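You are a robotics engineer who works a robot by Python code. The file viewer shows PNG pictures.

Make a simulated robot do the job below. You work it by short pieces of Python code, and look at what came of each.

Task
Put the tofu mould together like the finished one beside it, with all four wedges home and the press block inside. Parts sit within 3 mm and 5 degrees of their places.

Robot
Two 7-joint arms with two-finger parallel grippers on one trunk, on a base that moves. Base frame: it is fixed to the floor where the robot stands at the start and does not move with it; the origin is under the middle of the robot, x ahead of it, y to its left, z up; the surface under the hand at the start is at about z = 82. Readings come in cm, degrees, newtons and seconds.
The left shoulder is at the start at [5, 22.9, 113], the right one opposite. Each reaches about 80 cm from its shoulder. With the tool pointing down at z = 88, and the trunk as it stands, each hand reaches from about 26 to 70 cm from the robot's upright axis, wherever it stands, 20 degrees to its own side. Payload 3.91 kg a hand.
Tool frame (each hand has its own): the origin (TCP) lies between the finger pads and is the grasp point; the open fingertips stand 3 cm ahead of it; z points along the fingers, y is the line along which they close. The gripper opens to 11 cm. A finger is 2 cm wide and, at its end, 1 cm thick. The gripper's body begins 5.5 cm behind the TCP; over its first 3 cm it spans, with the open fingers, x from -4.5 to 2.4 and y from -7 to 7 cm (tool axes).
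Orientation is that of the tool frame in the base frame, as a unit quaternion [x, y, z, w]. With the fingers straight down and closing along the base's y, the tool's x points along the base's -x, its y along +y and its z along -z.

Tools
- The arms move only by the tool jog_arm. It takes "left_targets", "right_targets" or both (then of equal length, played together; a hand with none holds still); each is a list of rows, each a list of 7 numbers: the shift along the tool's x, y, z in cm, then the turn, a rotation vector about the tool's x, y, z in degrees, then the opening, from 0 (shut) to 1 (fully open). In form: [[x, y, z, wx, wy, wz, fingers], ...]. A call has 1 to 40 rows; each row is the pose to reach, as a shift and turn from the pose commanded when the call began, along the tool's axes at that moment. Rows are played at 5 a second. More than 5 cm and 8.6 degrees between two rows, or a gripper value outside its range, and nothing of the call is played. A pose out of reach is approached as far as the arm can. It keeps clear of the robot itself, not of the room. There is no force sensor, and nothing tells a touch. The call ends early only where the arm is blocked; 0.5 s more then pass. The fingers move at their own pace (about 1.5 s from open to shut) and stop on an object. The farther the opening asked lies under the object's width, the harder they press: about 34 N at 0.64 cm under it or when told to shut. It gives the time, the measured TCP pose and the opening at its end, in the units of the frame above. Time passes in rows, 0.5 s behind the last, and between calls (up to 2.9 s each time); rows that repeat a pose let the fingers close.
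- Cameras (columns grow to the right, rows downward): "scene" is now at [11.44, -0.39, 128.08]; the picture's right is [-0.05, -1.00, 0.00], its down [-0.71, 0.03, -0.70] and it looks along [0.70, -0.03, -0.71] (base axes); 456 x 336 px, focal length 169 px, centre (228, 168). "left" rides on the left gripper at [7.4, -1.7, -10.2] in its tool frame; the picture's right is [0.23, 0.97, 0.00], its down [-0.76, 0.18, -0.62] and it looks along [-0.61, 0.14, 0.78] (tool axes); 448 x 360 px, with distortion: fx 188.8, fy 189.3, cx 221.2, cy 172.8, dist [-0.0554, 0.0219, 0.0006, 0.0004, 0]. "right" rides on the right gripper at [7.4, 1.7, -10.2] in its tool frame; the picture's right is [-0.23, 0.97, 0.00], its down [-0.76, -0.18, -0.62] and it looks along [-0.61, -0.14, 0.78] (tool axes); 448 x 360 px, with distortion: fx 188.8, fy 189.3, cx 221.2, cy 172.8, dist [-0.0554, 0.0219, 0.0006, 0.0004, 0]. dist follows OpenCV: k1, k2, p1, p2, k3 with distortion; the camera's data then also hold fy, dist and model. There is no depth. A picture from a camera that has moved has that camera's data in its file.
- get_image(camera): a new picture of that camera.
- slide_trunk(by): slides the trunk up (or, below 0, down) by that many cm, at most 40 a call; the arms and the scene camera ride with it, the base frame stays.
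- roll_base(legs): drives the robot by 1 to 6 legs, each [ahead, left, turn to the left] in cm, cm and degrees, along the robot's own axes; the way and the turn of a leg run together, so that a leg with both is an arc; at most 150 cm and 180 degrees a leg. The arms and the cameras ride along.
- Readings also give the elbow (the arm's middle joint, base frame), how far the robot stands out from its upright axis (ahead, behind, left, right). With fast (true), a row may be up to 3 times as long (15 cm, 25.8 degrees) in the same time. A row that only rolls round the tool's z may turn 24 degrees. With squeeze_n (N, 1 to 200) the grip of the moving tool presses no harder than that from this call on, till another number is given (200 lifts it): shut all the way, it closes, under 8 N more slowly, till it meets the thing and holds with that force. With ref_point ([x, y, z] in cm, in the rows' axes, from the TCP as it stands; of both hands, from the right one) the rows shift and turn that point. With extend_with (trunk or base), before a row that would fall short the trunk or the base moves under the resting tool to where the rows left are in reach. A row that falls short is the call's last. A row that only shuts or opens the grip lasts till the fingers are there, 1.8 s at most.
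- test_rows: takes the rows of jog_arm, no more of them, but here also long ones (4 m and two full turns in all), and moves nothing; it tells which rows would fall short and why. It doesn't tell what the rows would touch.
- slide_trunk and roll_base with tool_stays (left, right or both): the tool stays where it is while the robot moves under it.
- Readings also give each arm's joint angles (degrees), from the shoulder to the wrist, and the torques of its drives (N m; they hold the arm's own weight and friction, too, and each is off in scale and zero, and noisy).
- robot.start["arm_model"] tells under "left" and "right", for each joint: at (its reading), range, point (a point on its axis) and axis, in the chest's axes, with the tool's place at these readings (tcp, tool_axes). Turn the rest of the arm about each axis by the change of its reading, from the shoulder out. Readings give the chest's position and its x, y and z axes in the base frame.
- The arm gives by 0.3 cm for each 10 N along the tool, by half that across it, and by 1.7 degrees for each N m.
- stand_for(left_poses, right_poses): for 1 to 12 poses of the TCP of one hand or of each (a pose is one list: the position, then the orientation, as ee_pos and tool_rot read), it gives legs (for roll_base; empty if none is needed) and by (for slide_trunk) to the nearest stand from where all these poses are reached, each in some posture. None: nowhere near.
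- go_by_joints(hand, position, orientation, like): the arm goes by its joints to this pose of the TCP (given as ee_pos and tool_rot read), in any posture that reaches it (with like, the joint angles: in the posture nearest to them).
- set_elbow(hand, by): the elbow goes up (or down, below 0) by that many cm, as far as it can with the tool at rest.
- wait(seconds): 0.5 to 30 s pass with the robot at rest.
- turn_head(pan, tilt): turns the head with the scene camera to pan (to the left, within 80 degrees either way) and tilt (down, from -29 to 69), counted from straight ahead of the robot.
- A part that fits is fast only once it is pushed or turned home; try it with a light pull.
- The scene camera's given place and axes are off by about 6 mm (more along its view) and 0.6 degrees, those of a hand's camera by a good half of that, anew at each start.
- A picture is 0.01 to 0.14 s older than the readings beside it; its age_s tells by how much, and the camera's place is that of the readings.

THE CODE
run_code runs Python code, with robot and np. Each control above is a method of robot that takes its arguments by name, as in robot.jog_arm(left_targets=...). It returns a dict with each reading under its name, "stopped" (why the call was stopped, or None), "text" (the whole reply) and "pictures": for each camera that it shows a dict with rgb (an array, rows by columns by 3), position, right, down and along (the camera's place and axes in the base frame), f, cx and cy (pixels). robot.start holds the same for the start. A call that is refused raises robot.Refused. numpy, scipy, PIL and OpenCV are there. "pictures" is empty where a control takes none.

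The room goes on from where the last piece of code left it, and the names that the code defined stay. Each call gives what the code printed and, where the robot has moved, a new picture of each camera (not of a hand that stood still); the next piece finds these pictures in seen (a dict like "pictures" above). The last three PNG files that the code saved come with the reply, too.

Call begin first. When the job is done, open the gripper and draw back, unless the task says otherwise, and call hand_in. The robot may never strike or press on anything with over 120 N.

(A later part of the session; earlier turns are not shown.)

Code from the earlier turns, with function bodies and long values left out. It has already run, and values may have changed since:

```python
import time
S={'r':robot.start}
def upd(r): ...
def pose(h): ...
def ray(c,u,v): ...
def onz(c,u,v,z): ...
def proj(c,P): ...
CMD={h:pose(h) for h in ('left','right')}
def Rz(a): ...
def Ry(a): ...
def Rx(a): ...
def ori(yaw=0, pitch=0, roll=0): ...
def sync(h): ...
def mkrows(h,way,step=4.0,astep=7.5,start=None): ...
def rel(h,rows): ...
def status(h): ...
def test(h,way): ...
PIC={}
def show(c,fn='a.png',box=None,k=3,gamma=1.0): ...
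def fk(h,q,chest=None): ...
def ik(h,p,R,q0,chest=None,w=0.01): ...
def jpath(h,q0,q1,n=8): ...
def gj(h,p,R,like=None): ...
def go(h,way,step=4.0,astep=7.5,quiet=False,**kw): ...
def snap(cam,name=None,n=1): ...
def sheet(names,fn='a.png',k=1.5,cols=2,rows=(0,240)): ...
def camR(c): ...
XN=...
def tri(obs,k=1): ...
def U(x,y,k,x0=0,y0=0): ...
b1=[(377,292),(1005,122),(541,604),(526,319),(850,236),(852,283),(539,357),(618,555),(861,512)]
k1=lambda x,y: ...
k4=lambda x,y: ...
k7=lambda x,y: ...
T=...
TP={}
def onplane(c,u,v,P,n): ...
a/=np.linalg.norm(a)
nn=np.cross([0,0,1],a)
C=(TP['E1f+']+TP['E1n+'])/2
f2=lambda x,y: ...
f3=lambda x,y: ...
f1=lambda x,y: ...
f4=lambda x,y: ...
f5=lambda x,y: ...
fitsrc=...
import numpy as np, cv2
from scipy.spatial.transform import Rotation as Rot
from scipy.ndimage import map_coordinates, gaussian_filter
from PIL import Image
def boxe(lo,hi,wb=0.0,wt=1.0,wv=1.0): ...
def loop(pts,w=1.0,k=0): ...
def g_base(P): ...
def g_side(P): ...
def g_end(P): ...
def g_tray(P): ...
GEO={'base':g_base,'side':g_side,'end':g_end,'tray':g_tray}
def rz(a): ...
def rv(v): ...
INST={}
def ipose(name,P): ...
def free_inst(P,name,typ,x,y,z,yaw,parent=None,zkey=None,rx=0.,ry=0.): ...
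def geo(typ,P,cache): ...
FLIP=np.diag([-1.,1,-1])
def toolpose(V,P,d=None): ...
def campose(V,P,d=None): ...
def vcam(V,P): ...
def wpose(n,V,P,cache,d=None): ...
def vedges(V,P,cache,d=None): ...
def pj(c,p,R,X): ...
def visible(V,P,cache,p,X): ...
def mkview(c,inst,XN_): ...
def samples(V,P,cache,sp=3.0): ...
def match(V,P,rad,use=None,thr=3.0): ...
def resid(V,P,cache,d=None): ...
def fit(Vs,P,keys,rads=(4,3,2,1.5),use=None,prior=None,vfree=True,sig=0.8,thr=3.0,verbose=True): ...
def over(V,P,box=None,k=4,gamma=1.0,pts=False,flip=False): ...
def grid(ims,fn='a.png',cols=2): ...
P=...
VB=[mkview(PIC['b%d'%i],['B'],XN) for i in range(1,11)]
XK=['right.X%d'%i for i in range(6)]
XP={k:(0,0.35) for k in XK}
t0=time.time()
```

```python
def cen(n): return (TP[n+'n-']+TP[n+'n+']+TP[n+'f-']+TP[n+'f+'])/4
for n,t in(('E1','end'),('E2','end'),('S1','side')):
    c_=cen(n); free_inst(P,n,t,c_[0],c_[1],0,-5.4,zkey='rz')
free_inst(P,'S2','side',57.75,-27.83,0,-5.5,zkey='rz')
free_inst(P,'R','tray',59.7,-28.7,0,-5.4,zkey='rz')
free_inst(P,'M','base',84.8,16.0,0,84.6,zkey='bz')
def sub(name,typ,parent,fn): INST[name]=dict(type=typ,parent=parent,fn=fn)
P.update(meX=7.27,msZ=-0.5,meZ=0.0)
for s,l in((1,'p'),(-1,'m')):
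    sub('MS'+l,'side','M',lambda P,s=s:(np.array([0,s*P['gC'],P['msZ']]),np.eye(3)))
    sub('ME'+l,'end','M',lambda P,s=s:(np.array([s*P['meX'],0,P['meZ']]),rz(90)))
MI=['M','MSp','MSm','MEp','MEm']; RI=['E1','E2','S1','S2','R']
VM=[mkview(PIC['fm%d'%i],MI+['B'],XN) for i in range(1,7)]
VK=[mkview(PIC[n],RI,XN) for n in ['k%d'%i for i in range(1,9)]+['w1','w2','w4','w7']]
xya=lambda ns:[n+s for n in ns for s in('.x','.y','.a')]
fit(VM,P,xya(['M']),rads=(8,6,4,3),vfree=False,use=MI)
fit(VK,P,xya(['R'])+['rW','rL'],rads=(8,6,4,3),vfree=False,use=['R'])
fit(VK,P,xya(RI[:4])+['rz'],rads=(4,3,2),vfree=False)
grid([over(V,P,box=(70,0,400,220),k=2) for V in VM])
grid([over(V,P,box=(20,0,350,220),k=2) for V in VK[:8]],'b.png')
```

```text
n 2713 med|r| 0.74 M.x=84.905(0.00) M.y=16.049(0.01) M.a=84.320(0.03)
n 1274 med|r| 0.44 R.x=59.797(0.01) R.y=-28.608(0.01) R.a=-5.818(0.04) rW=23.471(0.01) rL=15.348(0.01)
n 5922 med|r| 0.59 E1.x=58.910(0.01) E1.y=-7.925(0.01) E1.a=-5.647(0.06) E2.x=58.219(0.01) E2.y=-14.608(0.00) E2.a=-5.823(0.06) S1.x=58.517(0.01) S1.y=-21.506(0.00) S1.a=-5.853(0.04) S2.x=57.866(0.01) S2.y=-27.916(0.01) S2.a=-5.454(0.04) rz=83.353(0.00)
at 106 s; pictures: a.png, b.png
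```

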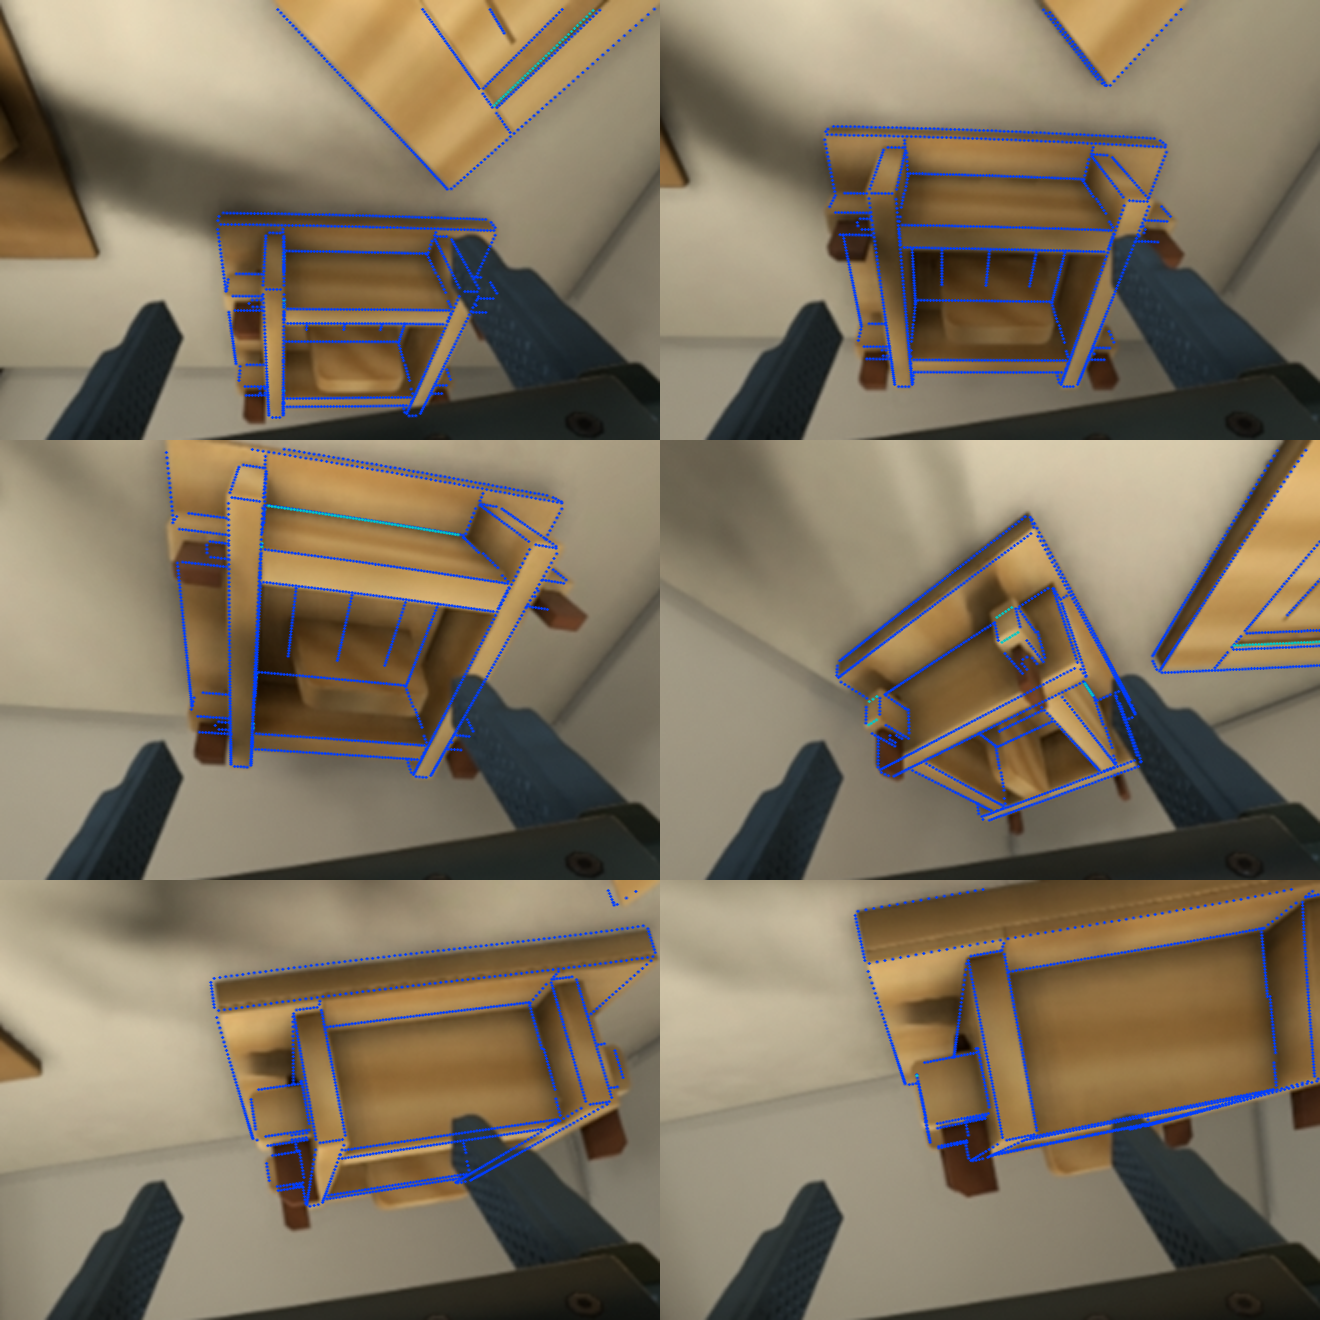

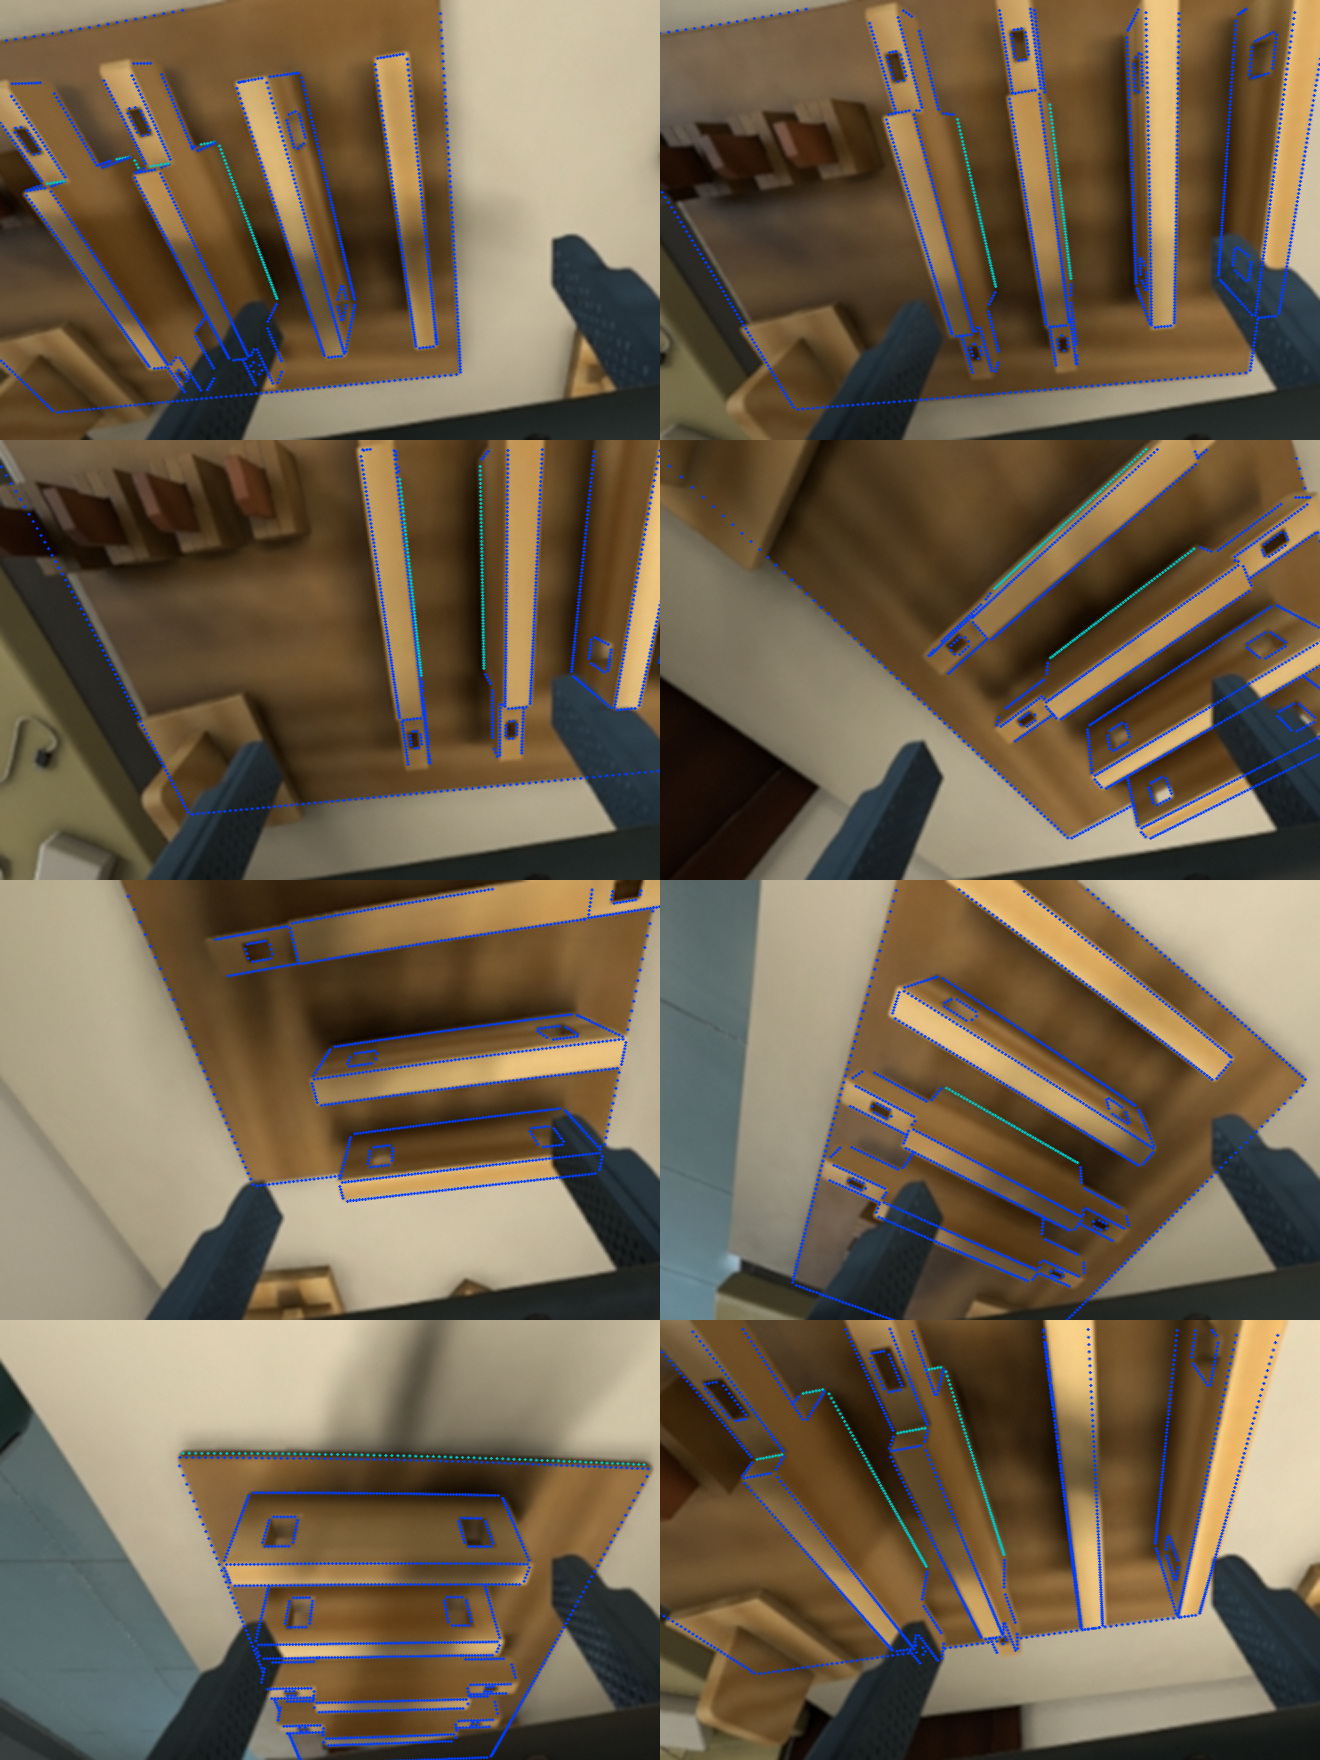

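```python
def g_press(P):
    L,W,t,hl,ht,H=[P[k] for k in 'pL pW pT pHL pHT pH'.split()]; ht/=2; r=0.8
    E=boxe((-L,-W,0),(L,W,t),wb=0.0,wv=0.5)
    for y in(-ht,ht):
        E+=[((-hl+r,y,H),(hl-r,y,H),1,0),((-hl,y,t),(-hl,y,H-r),1,0),((hl,y,t),(hl,y,H-r),1,0),((-hl,y,t),(hl,y,t),0.3,0)]
    return E,[((-L,-W,0),(L,W,t)),((-hl,-ht,t),(hl,ht,H-0.3))]
GEO['press']=g_press
P.update(pL=6.3,pW=4.9,pT=1.2,pHL=3.7,pHT=1.6,pH=9.0)
free_inst(P,'MP','press',0,0,0,0,parent='M')
P['M.z']=P['bz']; free_inst(P,'M','base',P['M.x'],P['M.y'],P['bz'],P['M.a'])
for V in VM: V['inst']=MI+['B','MP']
DIM='bL bW bT gL gC gW dS dZ sL sT sH tL tZ0 tZ1 h0 h1 hW eL eT eH mC mW mZ0 mZ1 rL rW meX msZ meZ'.split()
t0=time.time()
ALL=VB+VM+VK
sd=fit(ALL,P,xya(['B','M']+RI)+['bz','rz','M.z']+DIM+XK,rads=(3,2.5,2,1.5,1.5),prior=XP,use=MI+RI+['B'])
print(time.time()-t0)
print(np.array([V['d'] for V in ALL]).std(0))
show(PIC['w5'],'a.png',box=(60,0,330,170),k=5,gamma=0.8); show(PIC['w3'],'b.png',box=(140,10,410,180),k=5,gamma=0.8); show(PIC['w1'],'c.png',box=(120,10,330,220),k=5,gamma=0.8)
```

```text
n 12670 med|r| 0.12 B.x=57.909(0.02) B.y=25.383(0.02) B.a=-43.332(0.05) M.x=84.909(0.03) M.y=16.041(0.02) M.a=84.363(0.06) E1.x=58.954(0.02) E1.y=-7.964(0.02) E1.a=-5.721(0.07) E2.x=58.278(0.02) E2.y=-14.607(0.02) E2.a=-5.711(0.06) S1.x=58.586(0.02) S1.y=-21.491(0.02) S1.a=-5.792(0.05) S2.x=57.936(0.02) S2.y=-27.965(0.02) S2.a=-5.790(0.06) R.x=59.869(0.02) R.y=-28.707(0.02) R.a=-5.798(0.06) bz=84.133(0.04) rz=83.227(0.05) M.z=84.140(0.04) bL=11.974(0.01) bW=9.185(0.01) bT=1.890(0.01) gL=6.559(0.01) gC=5.799(0.01) gW=1.746(0.01) dS=4.000(0.01) dZ=0.053(0.02) sL=6.476(0.01) sT=1.604(0.00) sH=8.113(0.04) tL=11.157(0.01) tZ0=3.667(0.04) tZ1=6.608(0.04) h0=8.015(0.02) h1=9.271(0.02) hW=0.747(0.01) eL=8.561(0.01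) eT=1.596(0.00) eH=7.592(0.04) mC=5.802(0.01) mW=1.755(0.02) mZ0=3.002(0.07) mZ1=6.224(0.05) rL=15.435(0.02) rW=23.516(0.03) meX=7.335(0.01) msZ=-0.559(0.04) meZ=-0.085(0.04) right.X0=-0.124(0.02) right.X1=-0.058(0.02) right.X2=0.057(0.04) right.X3=0.019(0.03) right.X4=0.227(0.03) right.X5=0.142(0.04)
32.317678451538086
[0.03 0.05 0.04 0.04 0.04 0.05]
at 106 s; pictures: a.png, b.png, c.png
```

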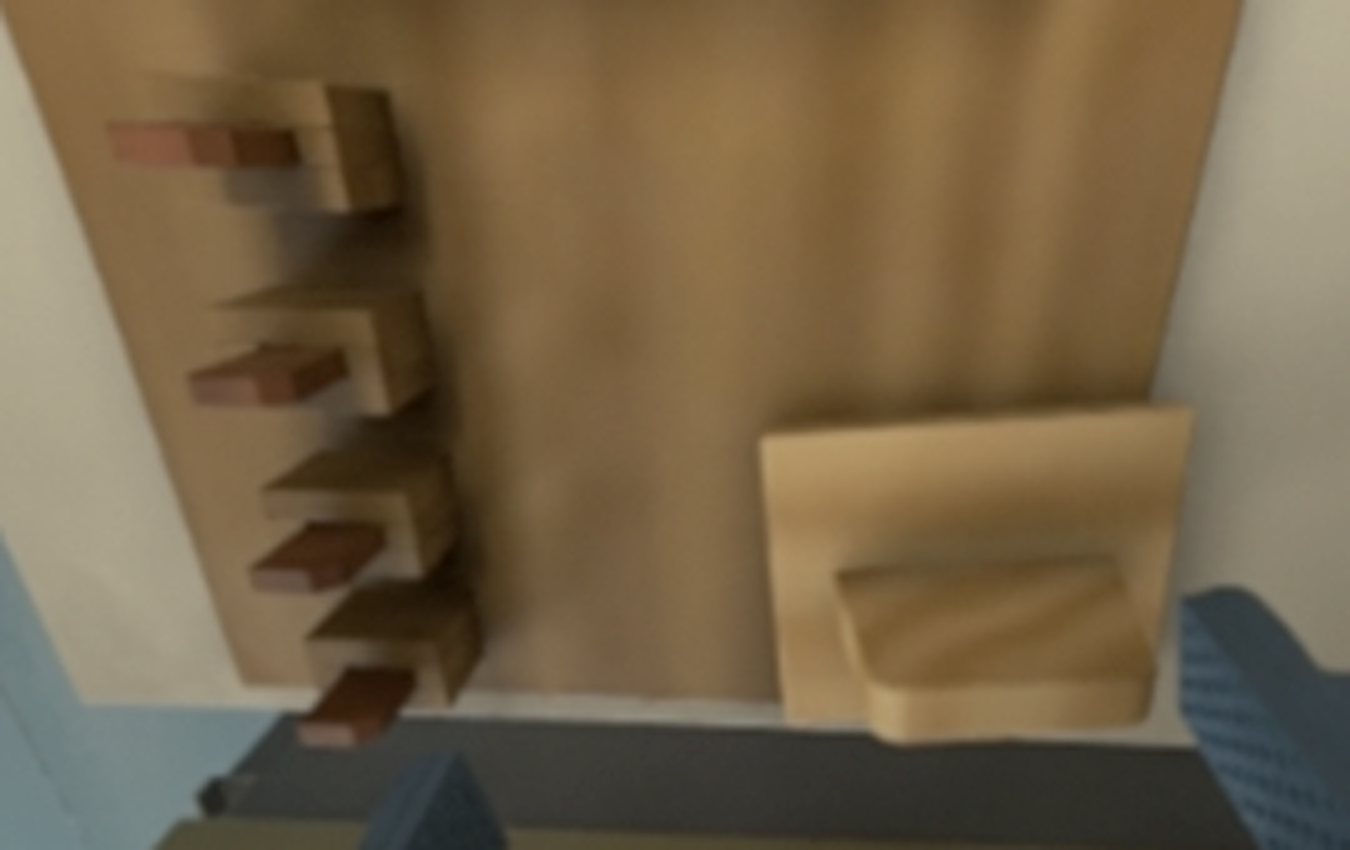

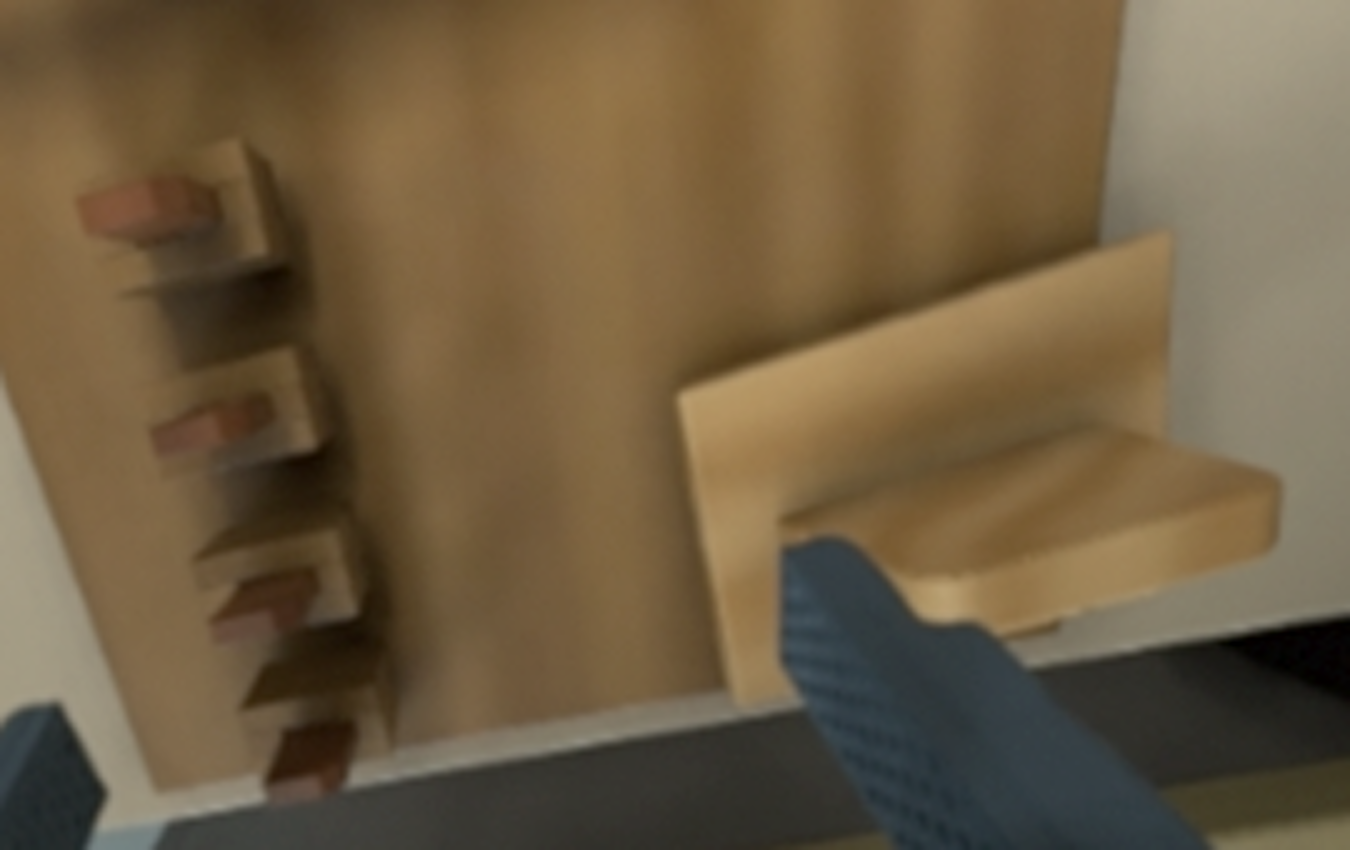

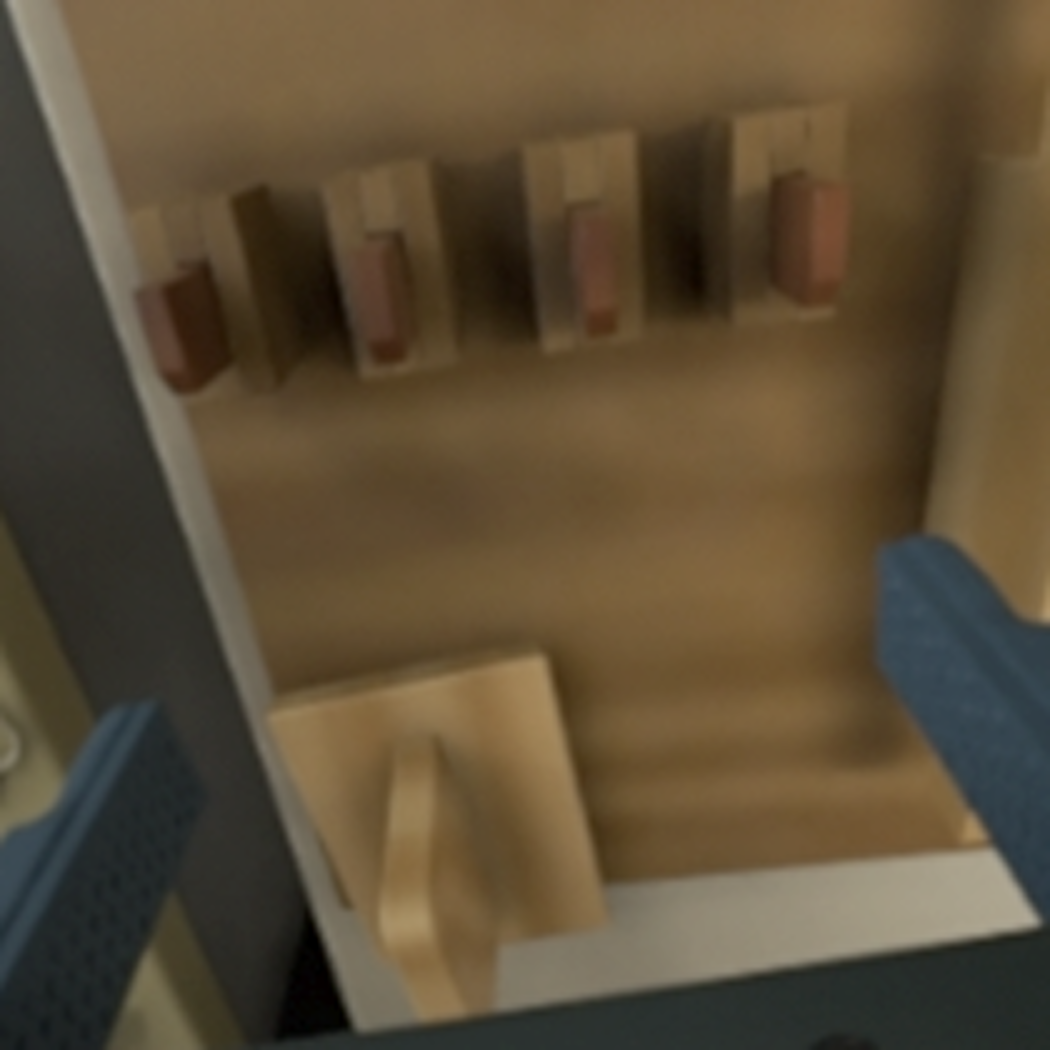

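```python
import pickle
def look(inst,keys=(),name=None,rads=(3,2,1.5),use=None,n=2,verbose=True,cam='right',prior=None):
    c=snap(cam,name,n); V=mkview(c,inst,XN)
    fit([V],P,list(keys),rads=rads,use=use,verbose=verbose,prior=prior)
    return V
def tp_(V):
    p,R=toolpose(V,P); return p,Rot.from_matrix(R)
def err(V,p,R):
    q,Q=tp_(V); return q-p,(Q*R.inv()).as_rotvec(degrees=True)
def hold(h='right',n=2,g=None,**kw):
    return go(h,[(None,None,g)]*n,quiet=True,**kw)
def nudge(dp,dr=(0,0,0),h='right',step=1.0,quiet=True):
    p,R=CMD[h]; return go(h,[(p+np.array(dp,float),Rot.from_rotvec(dr,degrees=True)*R,None,step),(None,None)],quiet=quiet)
def servo(p,R,inst,n=3,tol=0.035,atol=0.15,use=None,gain=0.9):
    for i in range(n+1):
        V=look(inst,use=use,verbose=False); e,a=err(V,p,R); print('  err',e,a,'meas',pose('right')[0]-p,'n',len(V['M']['s']))
        if (abs(e).max()<tol and abs(a).max()<atol) or i==n: break
        nudge(-gain*e,-gain*a)
    return V
tg=np.array([P['S1.x'],P['S1.y'],96.5]); Rg=ori(P['S1.a'])
go('right',[([58.5,-21.5,101],Rg,0.36),(tg,Rg,0.36),(None,None)])
V=servo(tg,Rg,RI)
grid([over(V,P,k=3)],cols=1)
```

```text
right t 107.8 p [ 58.45 -21.55  96.39] dp [-0.14 -0.06 -0.11] dr [ 0.11 -0.01  0.06] open 3.95 elb [36.54, -38.71, 127.41] out [43.2, 29.5, 39.7, 58.5] q [34.9, 107.5, -56.3, 111.4, 96.7, -66.3, 47.9] stop None
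  err [-0.16 -0.08 -0.03] [ 0.03 -0.03  0.06] meas [-0.14 -0.06 -0.11] n 719
  err [-0.04  0.03  0.06] [-0.01 -0.09  0.06] meas [-0.03  0.05  0.06] n 711
  err [-0.03  0.02  0.04] [-0.01 -0.09  0.06] meas [-0.03  0.05  0.05] n 707
  err [ 0.11  0.04 -0.08] [-0.1   0.41  0.02] meas [ 0.15  0.07 -0.09] n 721
at 110 s; pictures: scene, right, a.png
```

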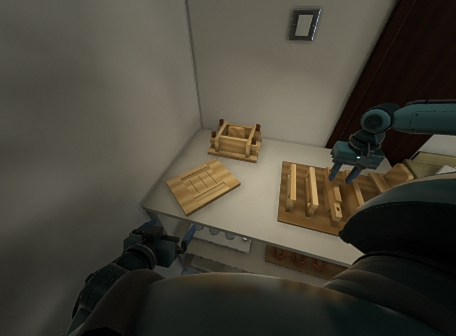

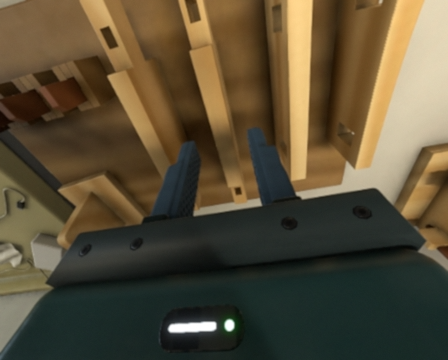

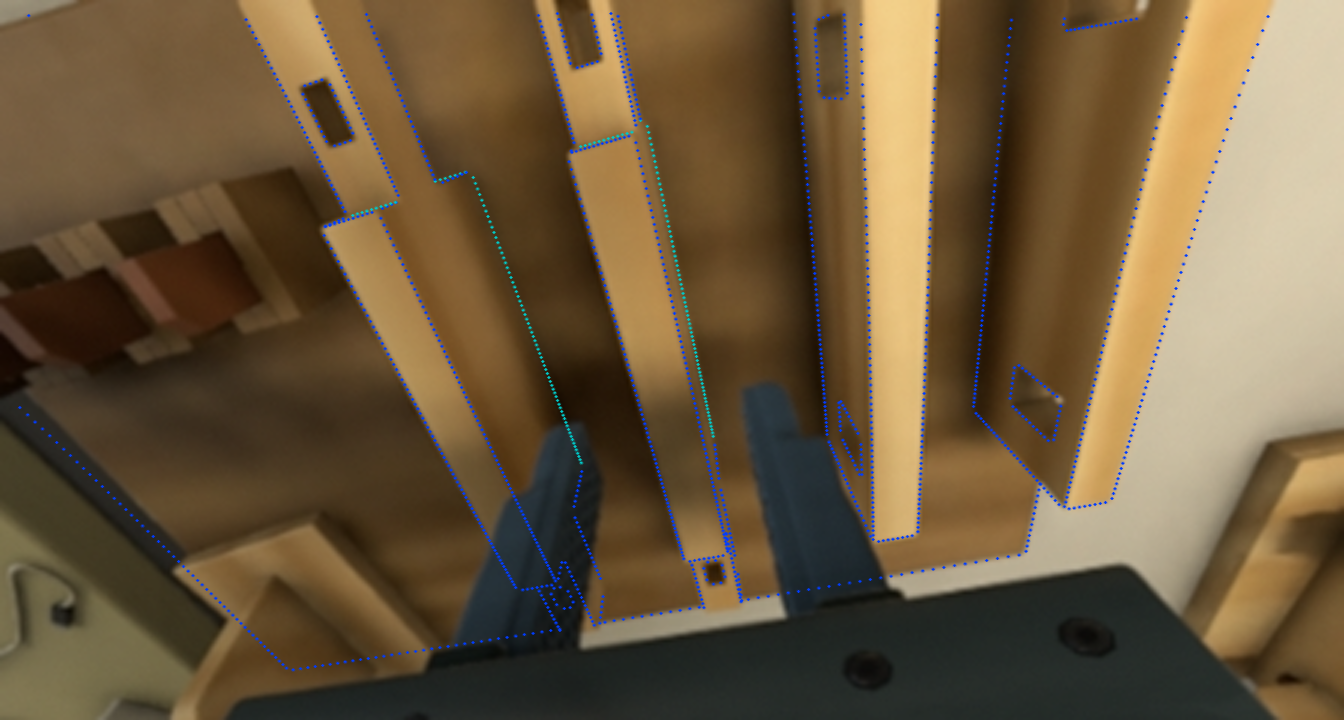

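```python
def fingers(V,im,box,k,op):
    c=vcam(V,P); tp,tR=toolpose(V,P)
    for s in(-1,1):
        for z in(3,0):
            pts=np.array([[1,s*op/2,z],[-1,s*op/2,z],[-1,s*(op/2+1),z],[1,s*(op/2+1),z]])
            uv=(proj(c,tp+pts@tR.T)-box[:2]+.5)*k-.5
            cv2.polylines(im,[(uv*16).astype(np.int32)],True,(255,255,0),1,cv2.LINE_AA,4)
    return im
im1=fingers(V,over(V,P,box=(140,100,320,220),k=6,gamma=0.6),np.array((140,100)),6,3.95)
tg=np.array([P['S1.x'],P['S1.y'],89.6])
p,R=CMD['right']
go('right',[([p[0]-0.05,p[1]-0.02,89.6],Ry(-0.15)*R,None,2.0),(None,None)])
V=servo(tg,Rg,RI,n=3,tol=0.08,atol=0.25)
grid([im1,fingers(V,over(V,P,box=(140,100,320,220),k=6,gamma=0.6),np.array((140,100)),6,3.95)],cols=1)
```

```text
right t 110.8 p [ 58.83 -21.42  89.68] dp [0.09 0.06 0.08] dr [ 0.01 -0.04  0.1 ] open 3.95 elb [38.88, -37.91, 123.99] out [43.2, 29.5, 39.7, 59.0] q [30.4, 100.5, -60.9, 107.0, 90.3, -58.7, 49.9] stop None
  err [ 0.21  0.04 -0.07] [-0.04  0.04 -0.03] meas [0.24 0.07 0.08] n 611
  err [-0.02 -0.01 -0.06] [-0.02  0.06 -0.03] meas [0.04 0.04 0.  ] n 701
at 111 s; pictures: scene, right, a.png
```

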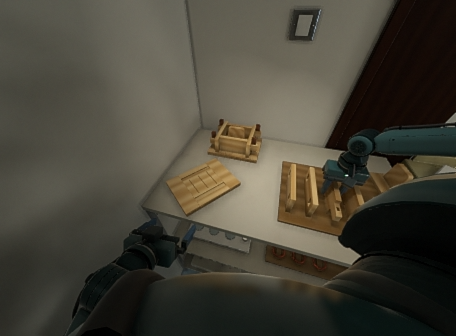

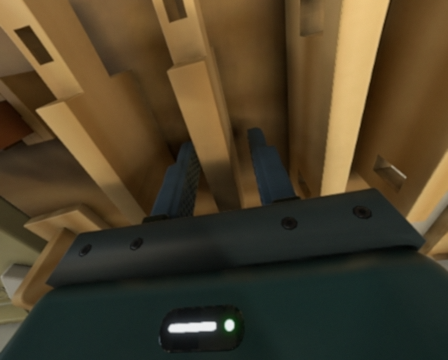

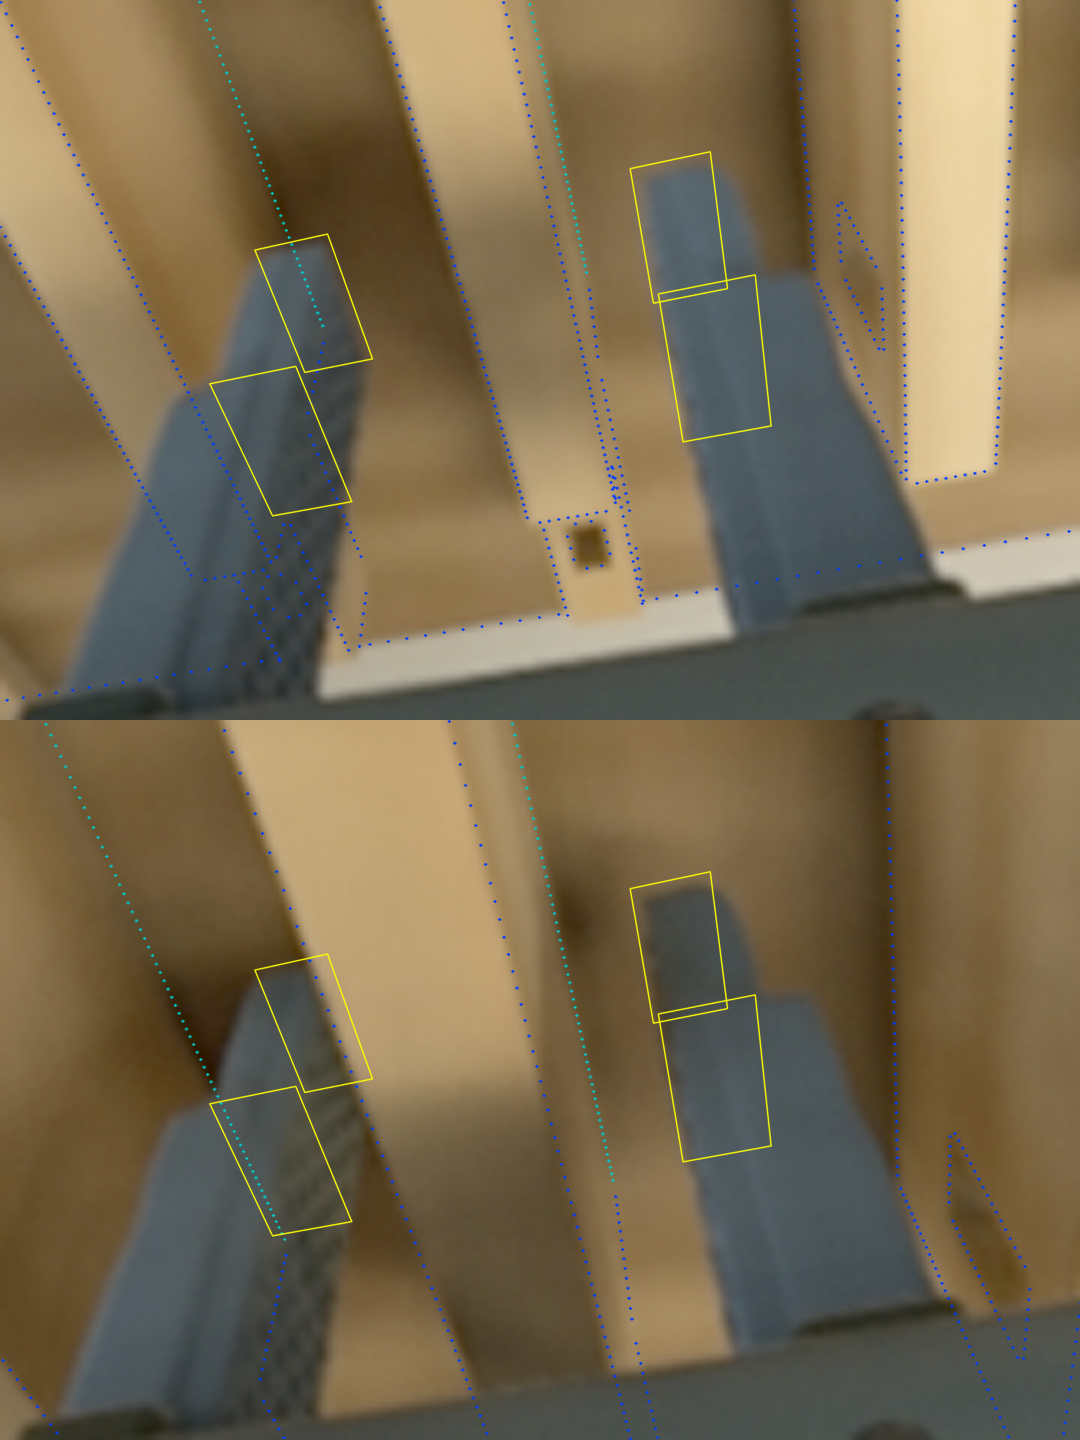

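```python
V0=V
hold(n=1,g=0.2); hold(n=1,g=0.0,squeeze_n=34); hold(n=3); status('right')
V1=look(RI,use=['E1','E2','S2','R'])
def attach(name,V,new='H'):
    t,R=ipose(name,P); tp,tR=toolpose(V,P); M=tR@FLIP
    tl=M.T@(t-tp); Rl=M.T@R; a=np.degrees(np.arctan2(Rl[1,0],Rl[0,0])); r=Rot.from_matrix(rz(-a)@Rl).as_rotvec(degrees=True)
    free_inst(P,new,INST[name]['type'],*tl,a,parent='tool',rx=r[0],ry=r[1]); print('in hand',tl,a,r)
attach('S1',V1)
HK=['H.x','H.y','H.z','H.a','H.rx','H.ry']
p,R=CMD['right']
go('right',[(p+[0,0,1.5],None,None,0.75),(p+[0,0,11],None,None,2.5),(None,None)])
RI2=['E1','E2','S2','R']
V2=look(RI2+['H'],HK,prior={'H.rx':(0,0.3),'H.ry':(0,0.3),'H.a':(0,0.3)})
grid([over(V2,P,k=3)],cols=1)
```

```text
right t 113.2 p [ 58.62 -21.46  89.6 ] dp [ 0.07  0.06 -0.06] dr [-0.03  0.    0.08] open 1.54 elb [38.85, -37.97, 124.23] out [43.2, 29.5, 39.7, 59.0] q [30.3, 100.9, -61.2, 107.6, 90.3, -58.2, 50.1] stop None
n 555 med|r| 0.17 
in hand [ 0.06  0.02 -6.31] 0.026481088927450495 [ 0.04 -0.04  0.  ]
right t 115.0 p [ 58.39 -21.43 100.44] dp [-0.16  0.09 -0.22] dr [-0.03  0.    0.08] open 1.54 elb [35.54, -38.59, 128.49] out [43.2, 29.5, 39.7, 58.2] q [36.0, 110.6, -51.3, 112.4, 100.7, -71.6, 47.0] stop None
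n 672 med|r| 0.11 H.x=0.073(0.03) H.y=0.037(0.03) H.z=-6.488(0.05) H.a=0.064(0.12) H.rx=0.074(0.18) H.ry=0.040(0.25)
at 115 s; pictures: scene, right, a.png
```

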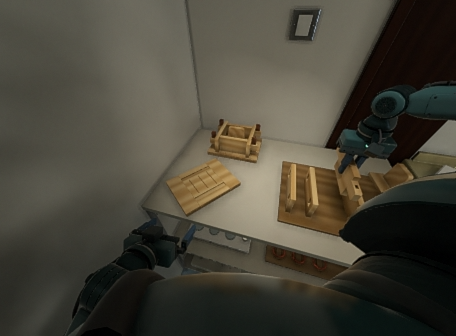

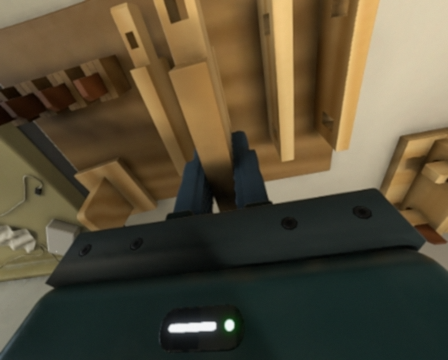

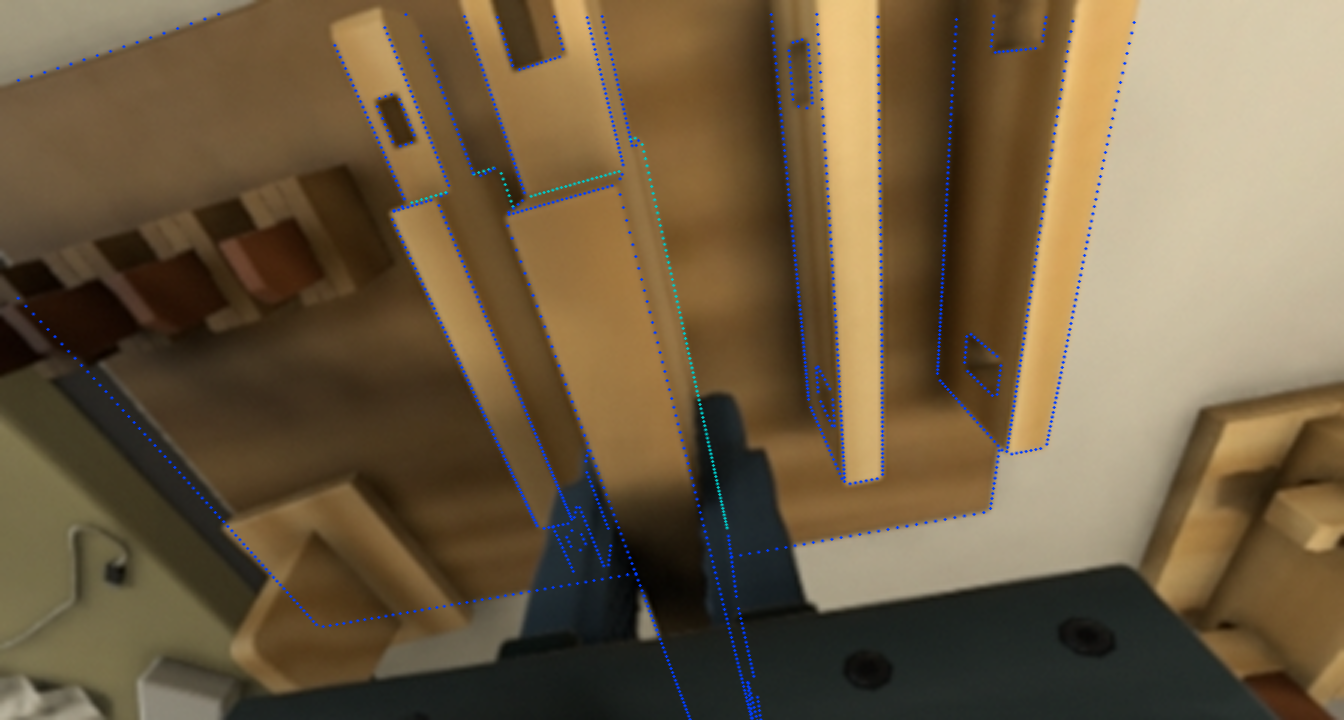

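```python
Q=dict(P); Vt=mkview(V1['c'],['H'],XN); fit([Vt],Q,HK,rads=(3,2,1.5),prior={'H.rx':(0,0.3),'H.ry':(0,0.3),'H.a':(0,0.3)})
P.update({'H.x':0.06,'H.y':0.03,'H.z':-6.40,'H.a':0.03,'H.rx':0.03,'H.ry':0})
def bpt(x,y,z):
    t,R=ipose('B',P); return t+R@np.array([x,y,z],float)
def tool_for(x,y,z,a=0,rx=0,ry=0):
    # tool pose that puts the held part at this pose in the base board's frame
    t,R=ipose('B',P); Rw=R@rz(a)@rv([rx,ry,0]); tw=bpt(x,y,z)
    th,Rh=ipose('H',P); M=Rw@Rh.T
    return tw-M@th, Rot.from_matrix(M@FLIP)
def held(V):
    t,R=wpose('H',V,P,{}); tb,Rb=ipose('B',P); tl=Rb.T@(t-tb); Rl=Rb.T@R
    a=np.degrees(np.arctan2(Rl[1,0],Rl[0,0])); return tl,a,Rot.from_matrix(rz(-a)@Rl).as_rotvec(degrees=True)[:2]
tg,Rg=tool_for(0,P['gC'],1.0); print(tg)
go('right',[([59,0,101],ori(-20),None,3),([tg[0],tg[1],100],Rg,None,3),(None,None)])
go('right',[(tg+[0,0,2],Rg,None,2),(tg,Rg,None,1),(None,None)])
V=servo(tg,Rg,['B','H'],n=3,tol=0.05,atol=0.2,use=['B']); print(held(V))
grid([over(V,P,k=3)],cols=1)
```

```text
n 133 med|r| 0.11 H.x=0.078(0.03) H.y=0.036(0.03) H.z=-6.455(0.05) H.a=0.057(0.12) H.rx=0.044(0.18) H.ry=-0.011(0.25)
[61.83 29.62 91.53]
right t 119.1 p [ 61.52  29.64 100.2 ] dp [-0.31  0.02  0.2 ] dr [ 0.02 -0.02  0.04] open 1.54 elb [49.54, 2.46, 115.11] out [66.9, 29.5, 39.6, 34.1] q [78.5, 10.3, -64.6, 49.4, 66.0, -99.7, 112.7] stop None
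right t 120.8 p [61.68 29.63 91.46] dp [-0.15  0.01 -0.07] dr [ 0.02 -0.02  0.04] open 1.54 elb [48.26, 2.88, 111.48] out [67.0, 29.5, 39.7, 32.9] q [71.6, 8.5, -67.3, 43.8, 63.4, -90.1, 109.9] stop None
  err [-0.25 -0.03 -0.04] [0.   0.11 0.1 ] meas [-0.15  0.01 -0.07] n 357
  err [ 0.02 -0.02  0.01] [-0.02  0.17  0.14] meas [ 0.06  0.06 -0.04] n 336
(array([0.02, 5.78, 1.01]), np.float64(0.13715934407385574), array([-0.13,  0.11]))
at 121 s; pictures: scene, right, a.png
```

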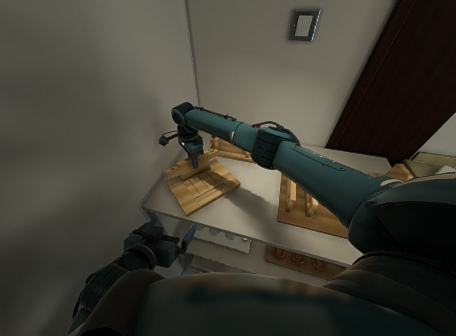

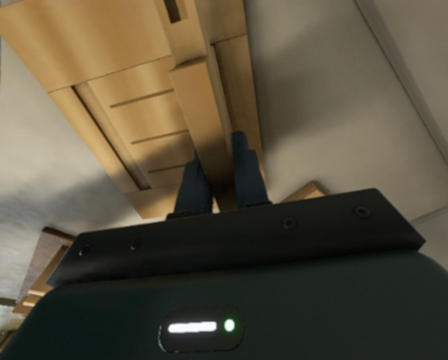

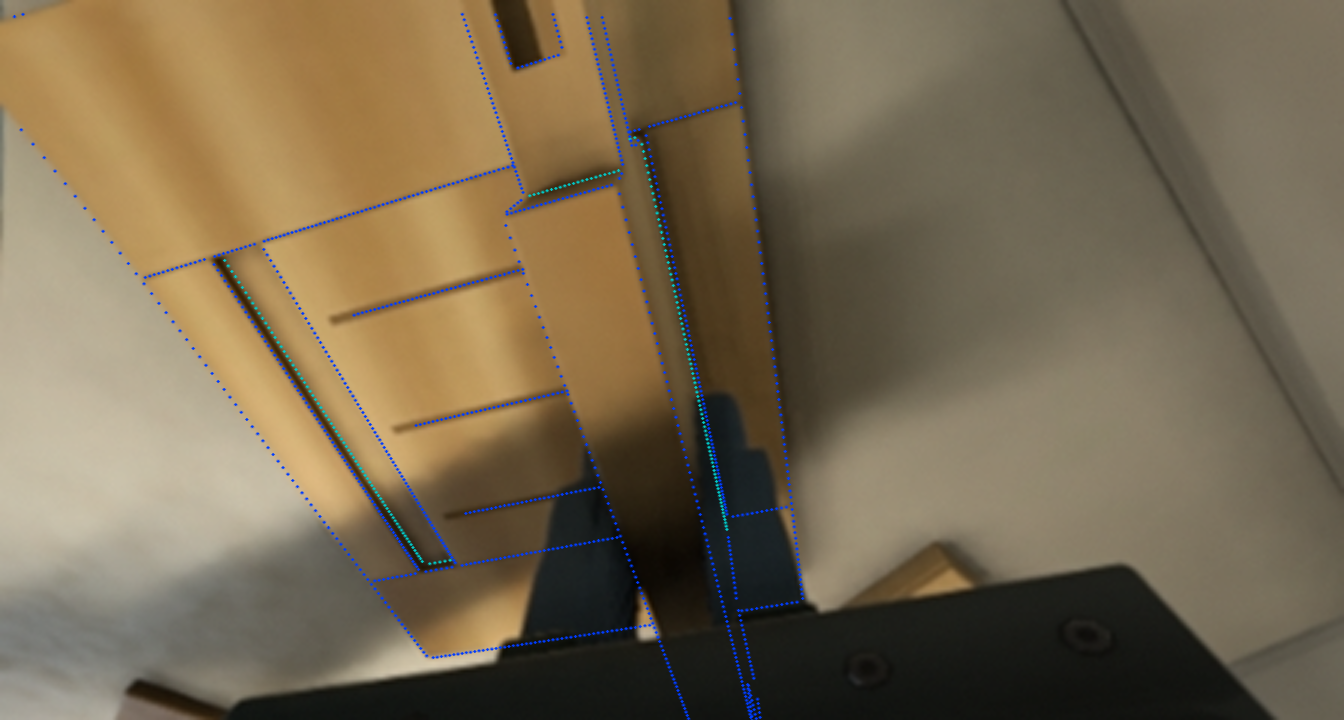

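```python
def rep(inst=('B','H'),use=('B',)):
    V=look(list(inst),use=list(use),verbose=False); t,a,r=held(V)
    print('held',t,round(a,2),r,'| meas-cmd',pose('right')[0]-CMD['right'][0],'tq',S['r']['right_joint torques']); return V,t,a,r
nudge([0,0,-0.75],[0,-0.1,-0.1],step=0.4)
V,t,a,r=rep()
if abs(t[0])<0.05 and abs(t[1]-P['gC'])<0.05 and abs(a)<0.2:
    nudge([0,0,-0.45],step=0.25); V,t,a,r=rep()
```

```text
held [0.04 5.84 0.28] 0.07 [-0.14  0.09] | meas-cmd [-0.11  0.05 -0.01] tq [18.35, -0.53, 3.43, 2.83, 0.05, 0.03, 0.12]
held [ 0.03  5.85 -0.08] 0.11 [-0.01  0.05] | meas-cmd [-0.14  0.05  0.12] tq [17.8, -0.69, 3.25, 2.2, 0.05, 0.04, 0.07]
at 123 s; pictures: scene, right
```

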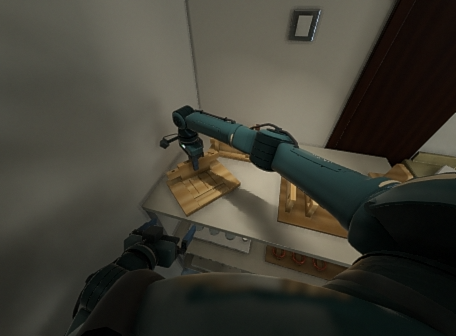

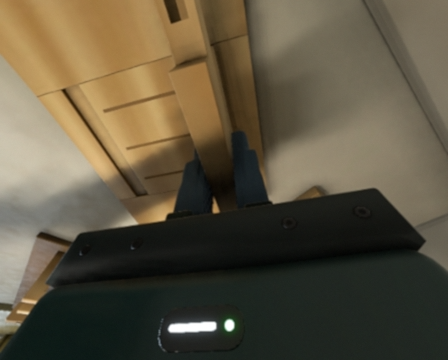

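```python
def bdir(x,y,z=0): return rz(P['B.a'])@np.array([x,y,z],float)
nudge(bdir(-0.03,-0.06,-0.2),step=0.15); V,t,a,r=rep()
```

```text
held [-0.05  5.76 -0.38] 0.08 [-0.04  0.09] | meas-cmd [-0.21 -0.07 -0.08] tq [17.63, -0.08, 3.48, 2.61, 0.12, -0.15, 0.15]
at 124 s; pictures: scene
```

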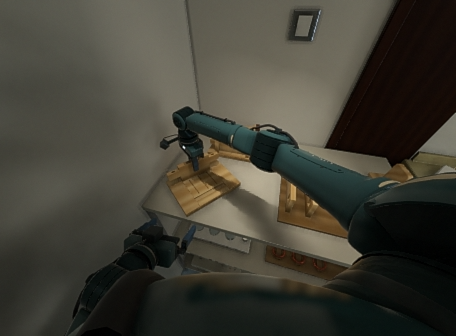

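```python
nudge(bdir(0.03,0.02,-0.2),step=0.15); V,t,a,r=rep()
nudge(bdir(0,0,-0.2),step=0.15); V,t,a,r=rep()
Q=dict(P); fit([V],Q,HK,rads=(3,2,1.5),prior={'H.rx':(0,0.3),'H.ry':(0,0.3),'H.a':(0,0.3)})
```

```text
held [ 0.05  5.75 -0.64] -0.0 [-0.15  0.21] | meas-cmd [-0.07 -0.07 -0.15] tq [17.95, -0.3, 2.85, 2.21, -0.04, -0.27, 0.02]
held [ 0.05  5.75 -0.68] 0.06 [-0.12  0.1 ] | meas-cmd [-0.08 -0.06  0.03] tq [18.0, -0.56, 2.87, 2.22, -0.05, -0.04, 0.02]
n 491 med|r| 0.15 H.x=0.069(0.03) H.y=0.064(0.03) H.z=-6.497(0.06) H.a=0.087(0.15) H.rx=0.377(0.18) H.ry=0.113(0.26)
at 125 s; pictures: scene, right
```

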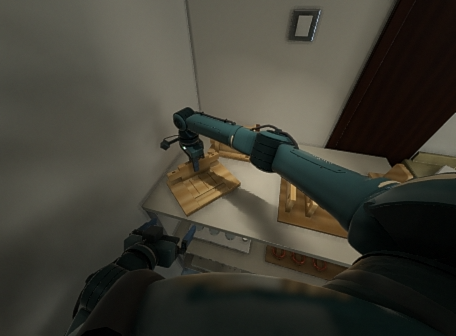

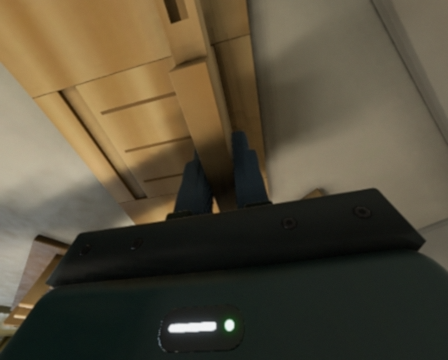

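```python
nudge(bdir(0,0,-0.2),step=0.15); V,t,a,r=rep()
nudge(bdir(0,0,0.2),step=0.15)
hold(n=1,g=0.2); hold(n=1,g=0.4); hold(n=2)
p,R=CMD['right']
go('right',[(p+[0,0,9],None,None,2),(None,None)])
free_inst(P,'A','side',0,P['gC'],-0.55,0,parent='B')
V=look(['B','A'],['A.x','A.y','A.z','A.a','A.rx','A.ry'])
grid([over(V,P,k=3)],cols=1)
```

```text
held [ 0.04  5.76 -0.71] 0.11 [-0.15 -0.02] | meas-cmd [-0.09 -0.05  0.21] tq [16.36, -0.36, 2.73, 2.25, 0.09, 0.11, 0.06]
right t 129.9 p [61.82 29.59 98.73] dp [-0.2  -0.03 -0.04] dr [0.02 0.18 0.37] open 4.35 elb [49.01, 2.41, 114.63] out [67.2, 29.5, 39.7, 33.7] q [78.1, 9.8, -66.2, 47.4, 66.5, -97.6, 111.8] stop None
n 384 med|r| 0.16 A.x=0.086(0.12) A.y=5.820(0.08) A.z=-0.697(0.11) A.a=0.189(0.17) A.rx=0.382(0.56) A.ry=-0.394(1.22)
at 130 s; pictures: scene, right, a.png
```

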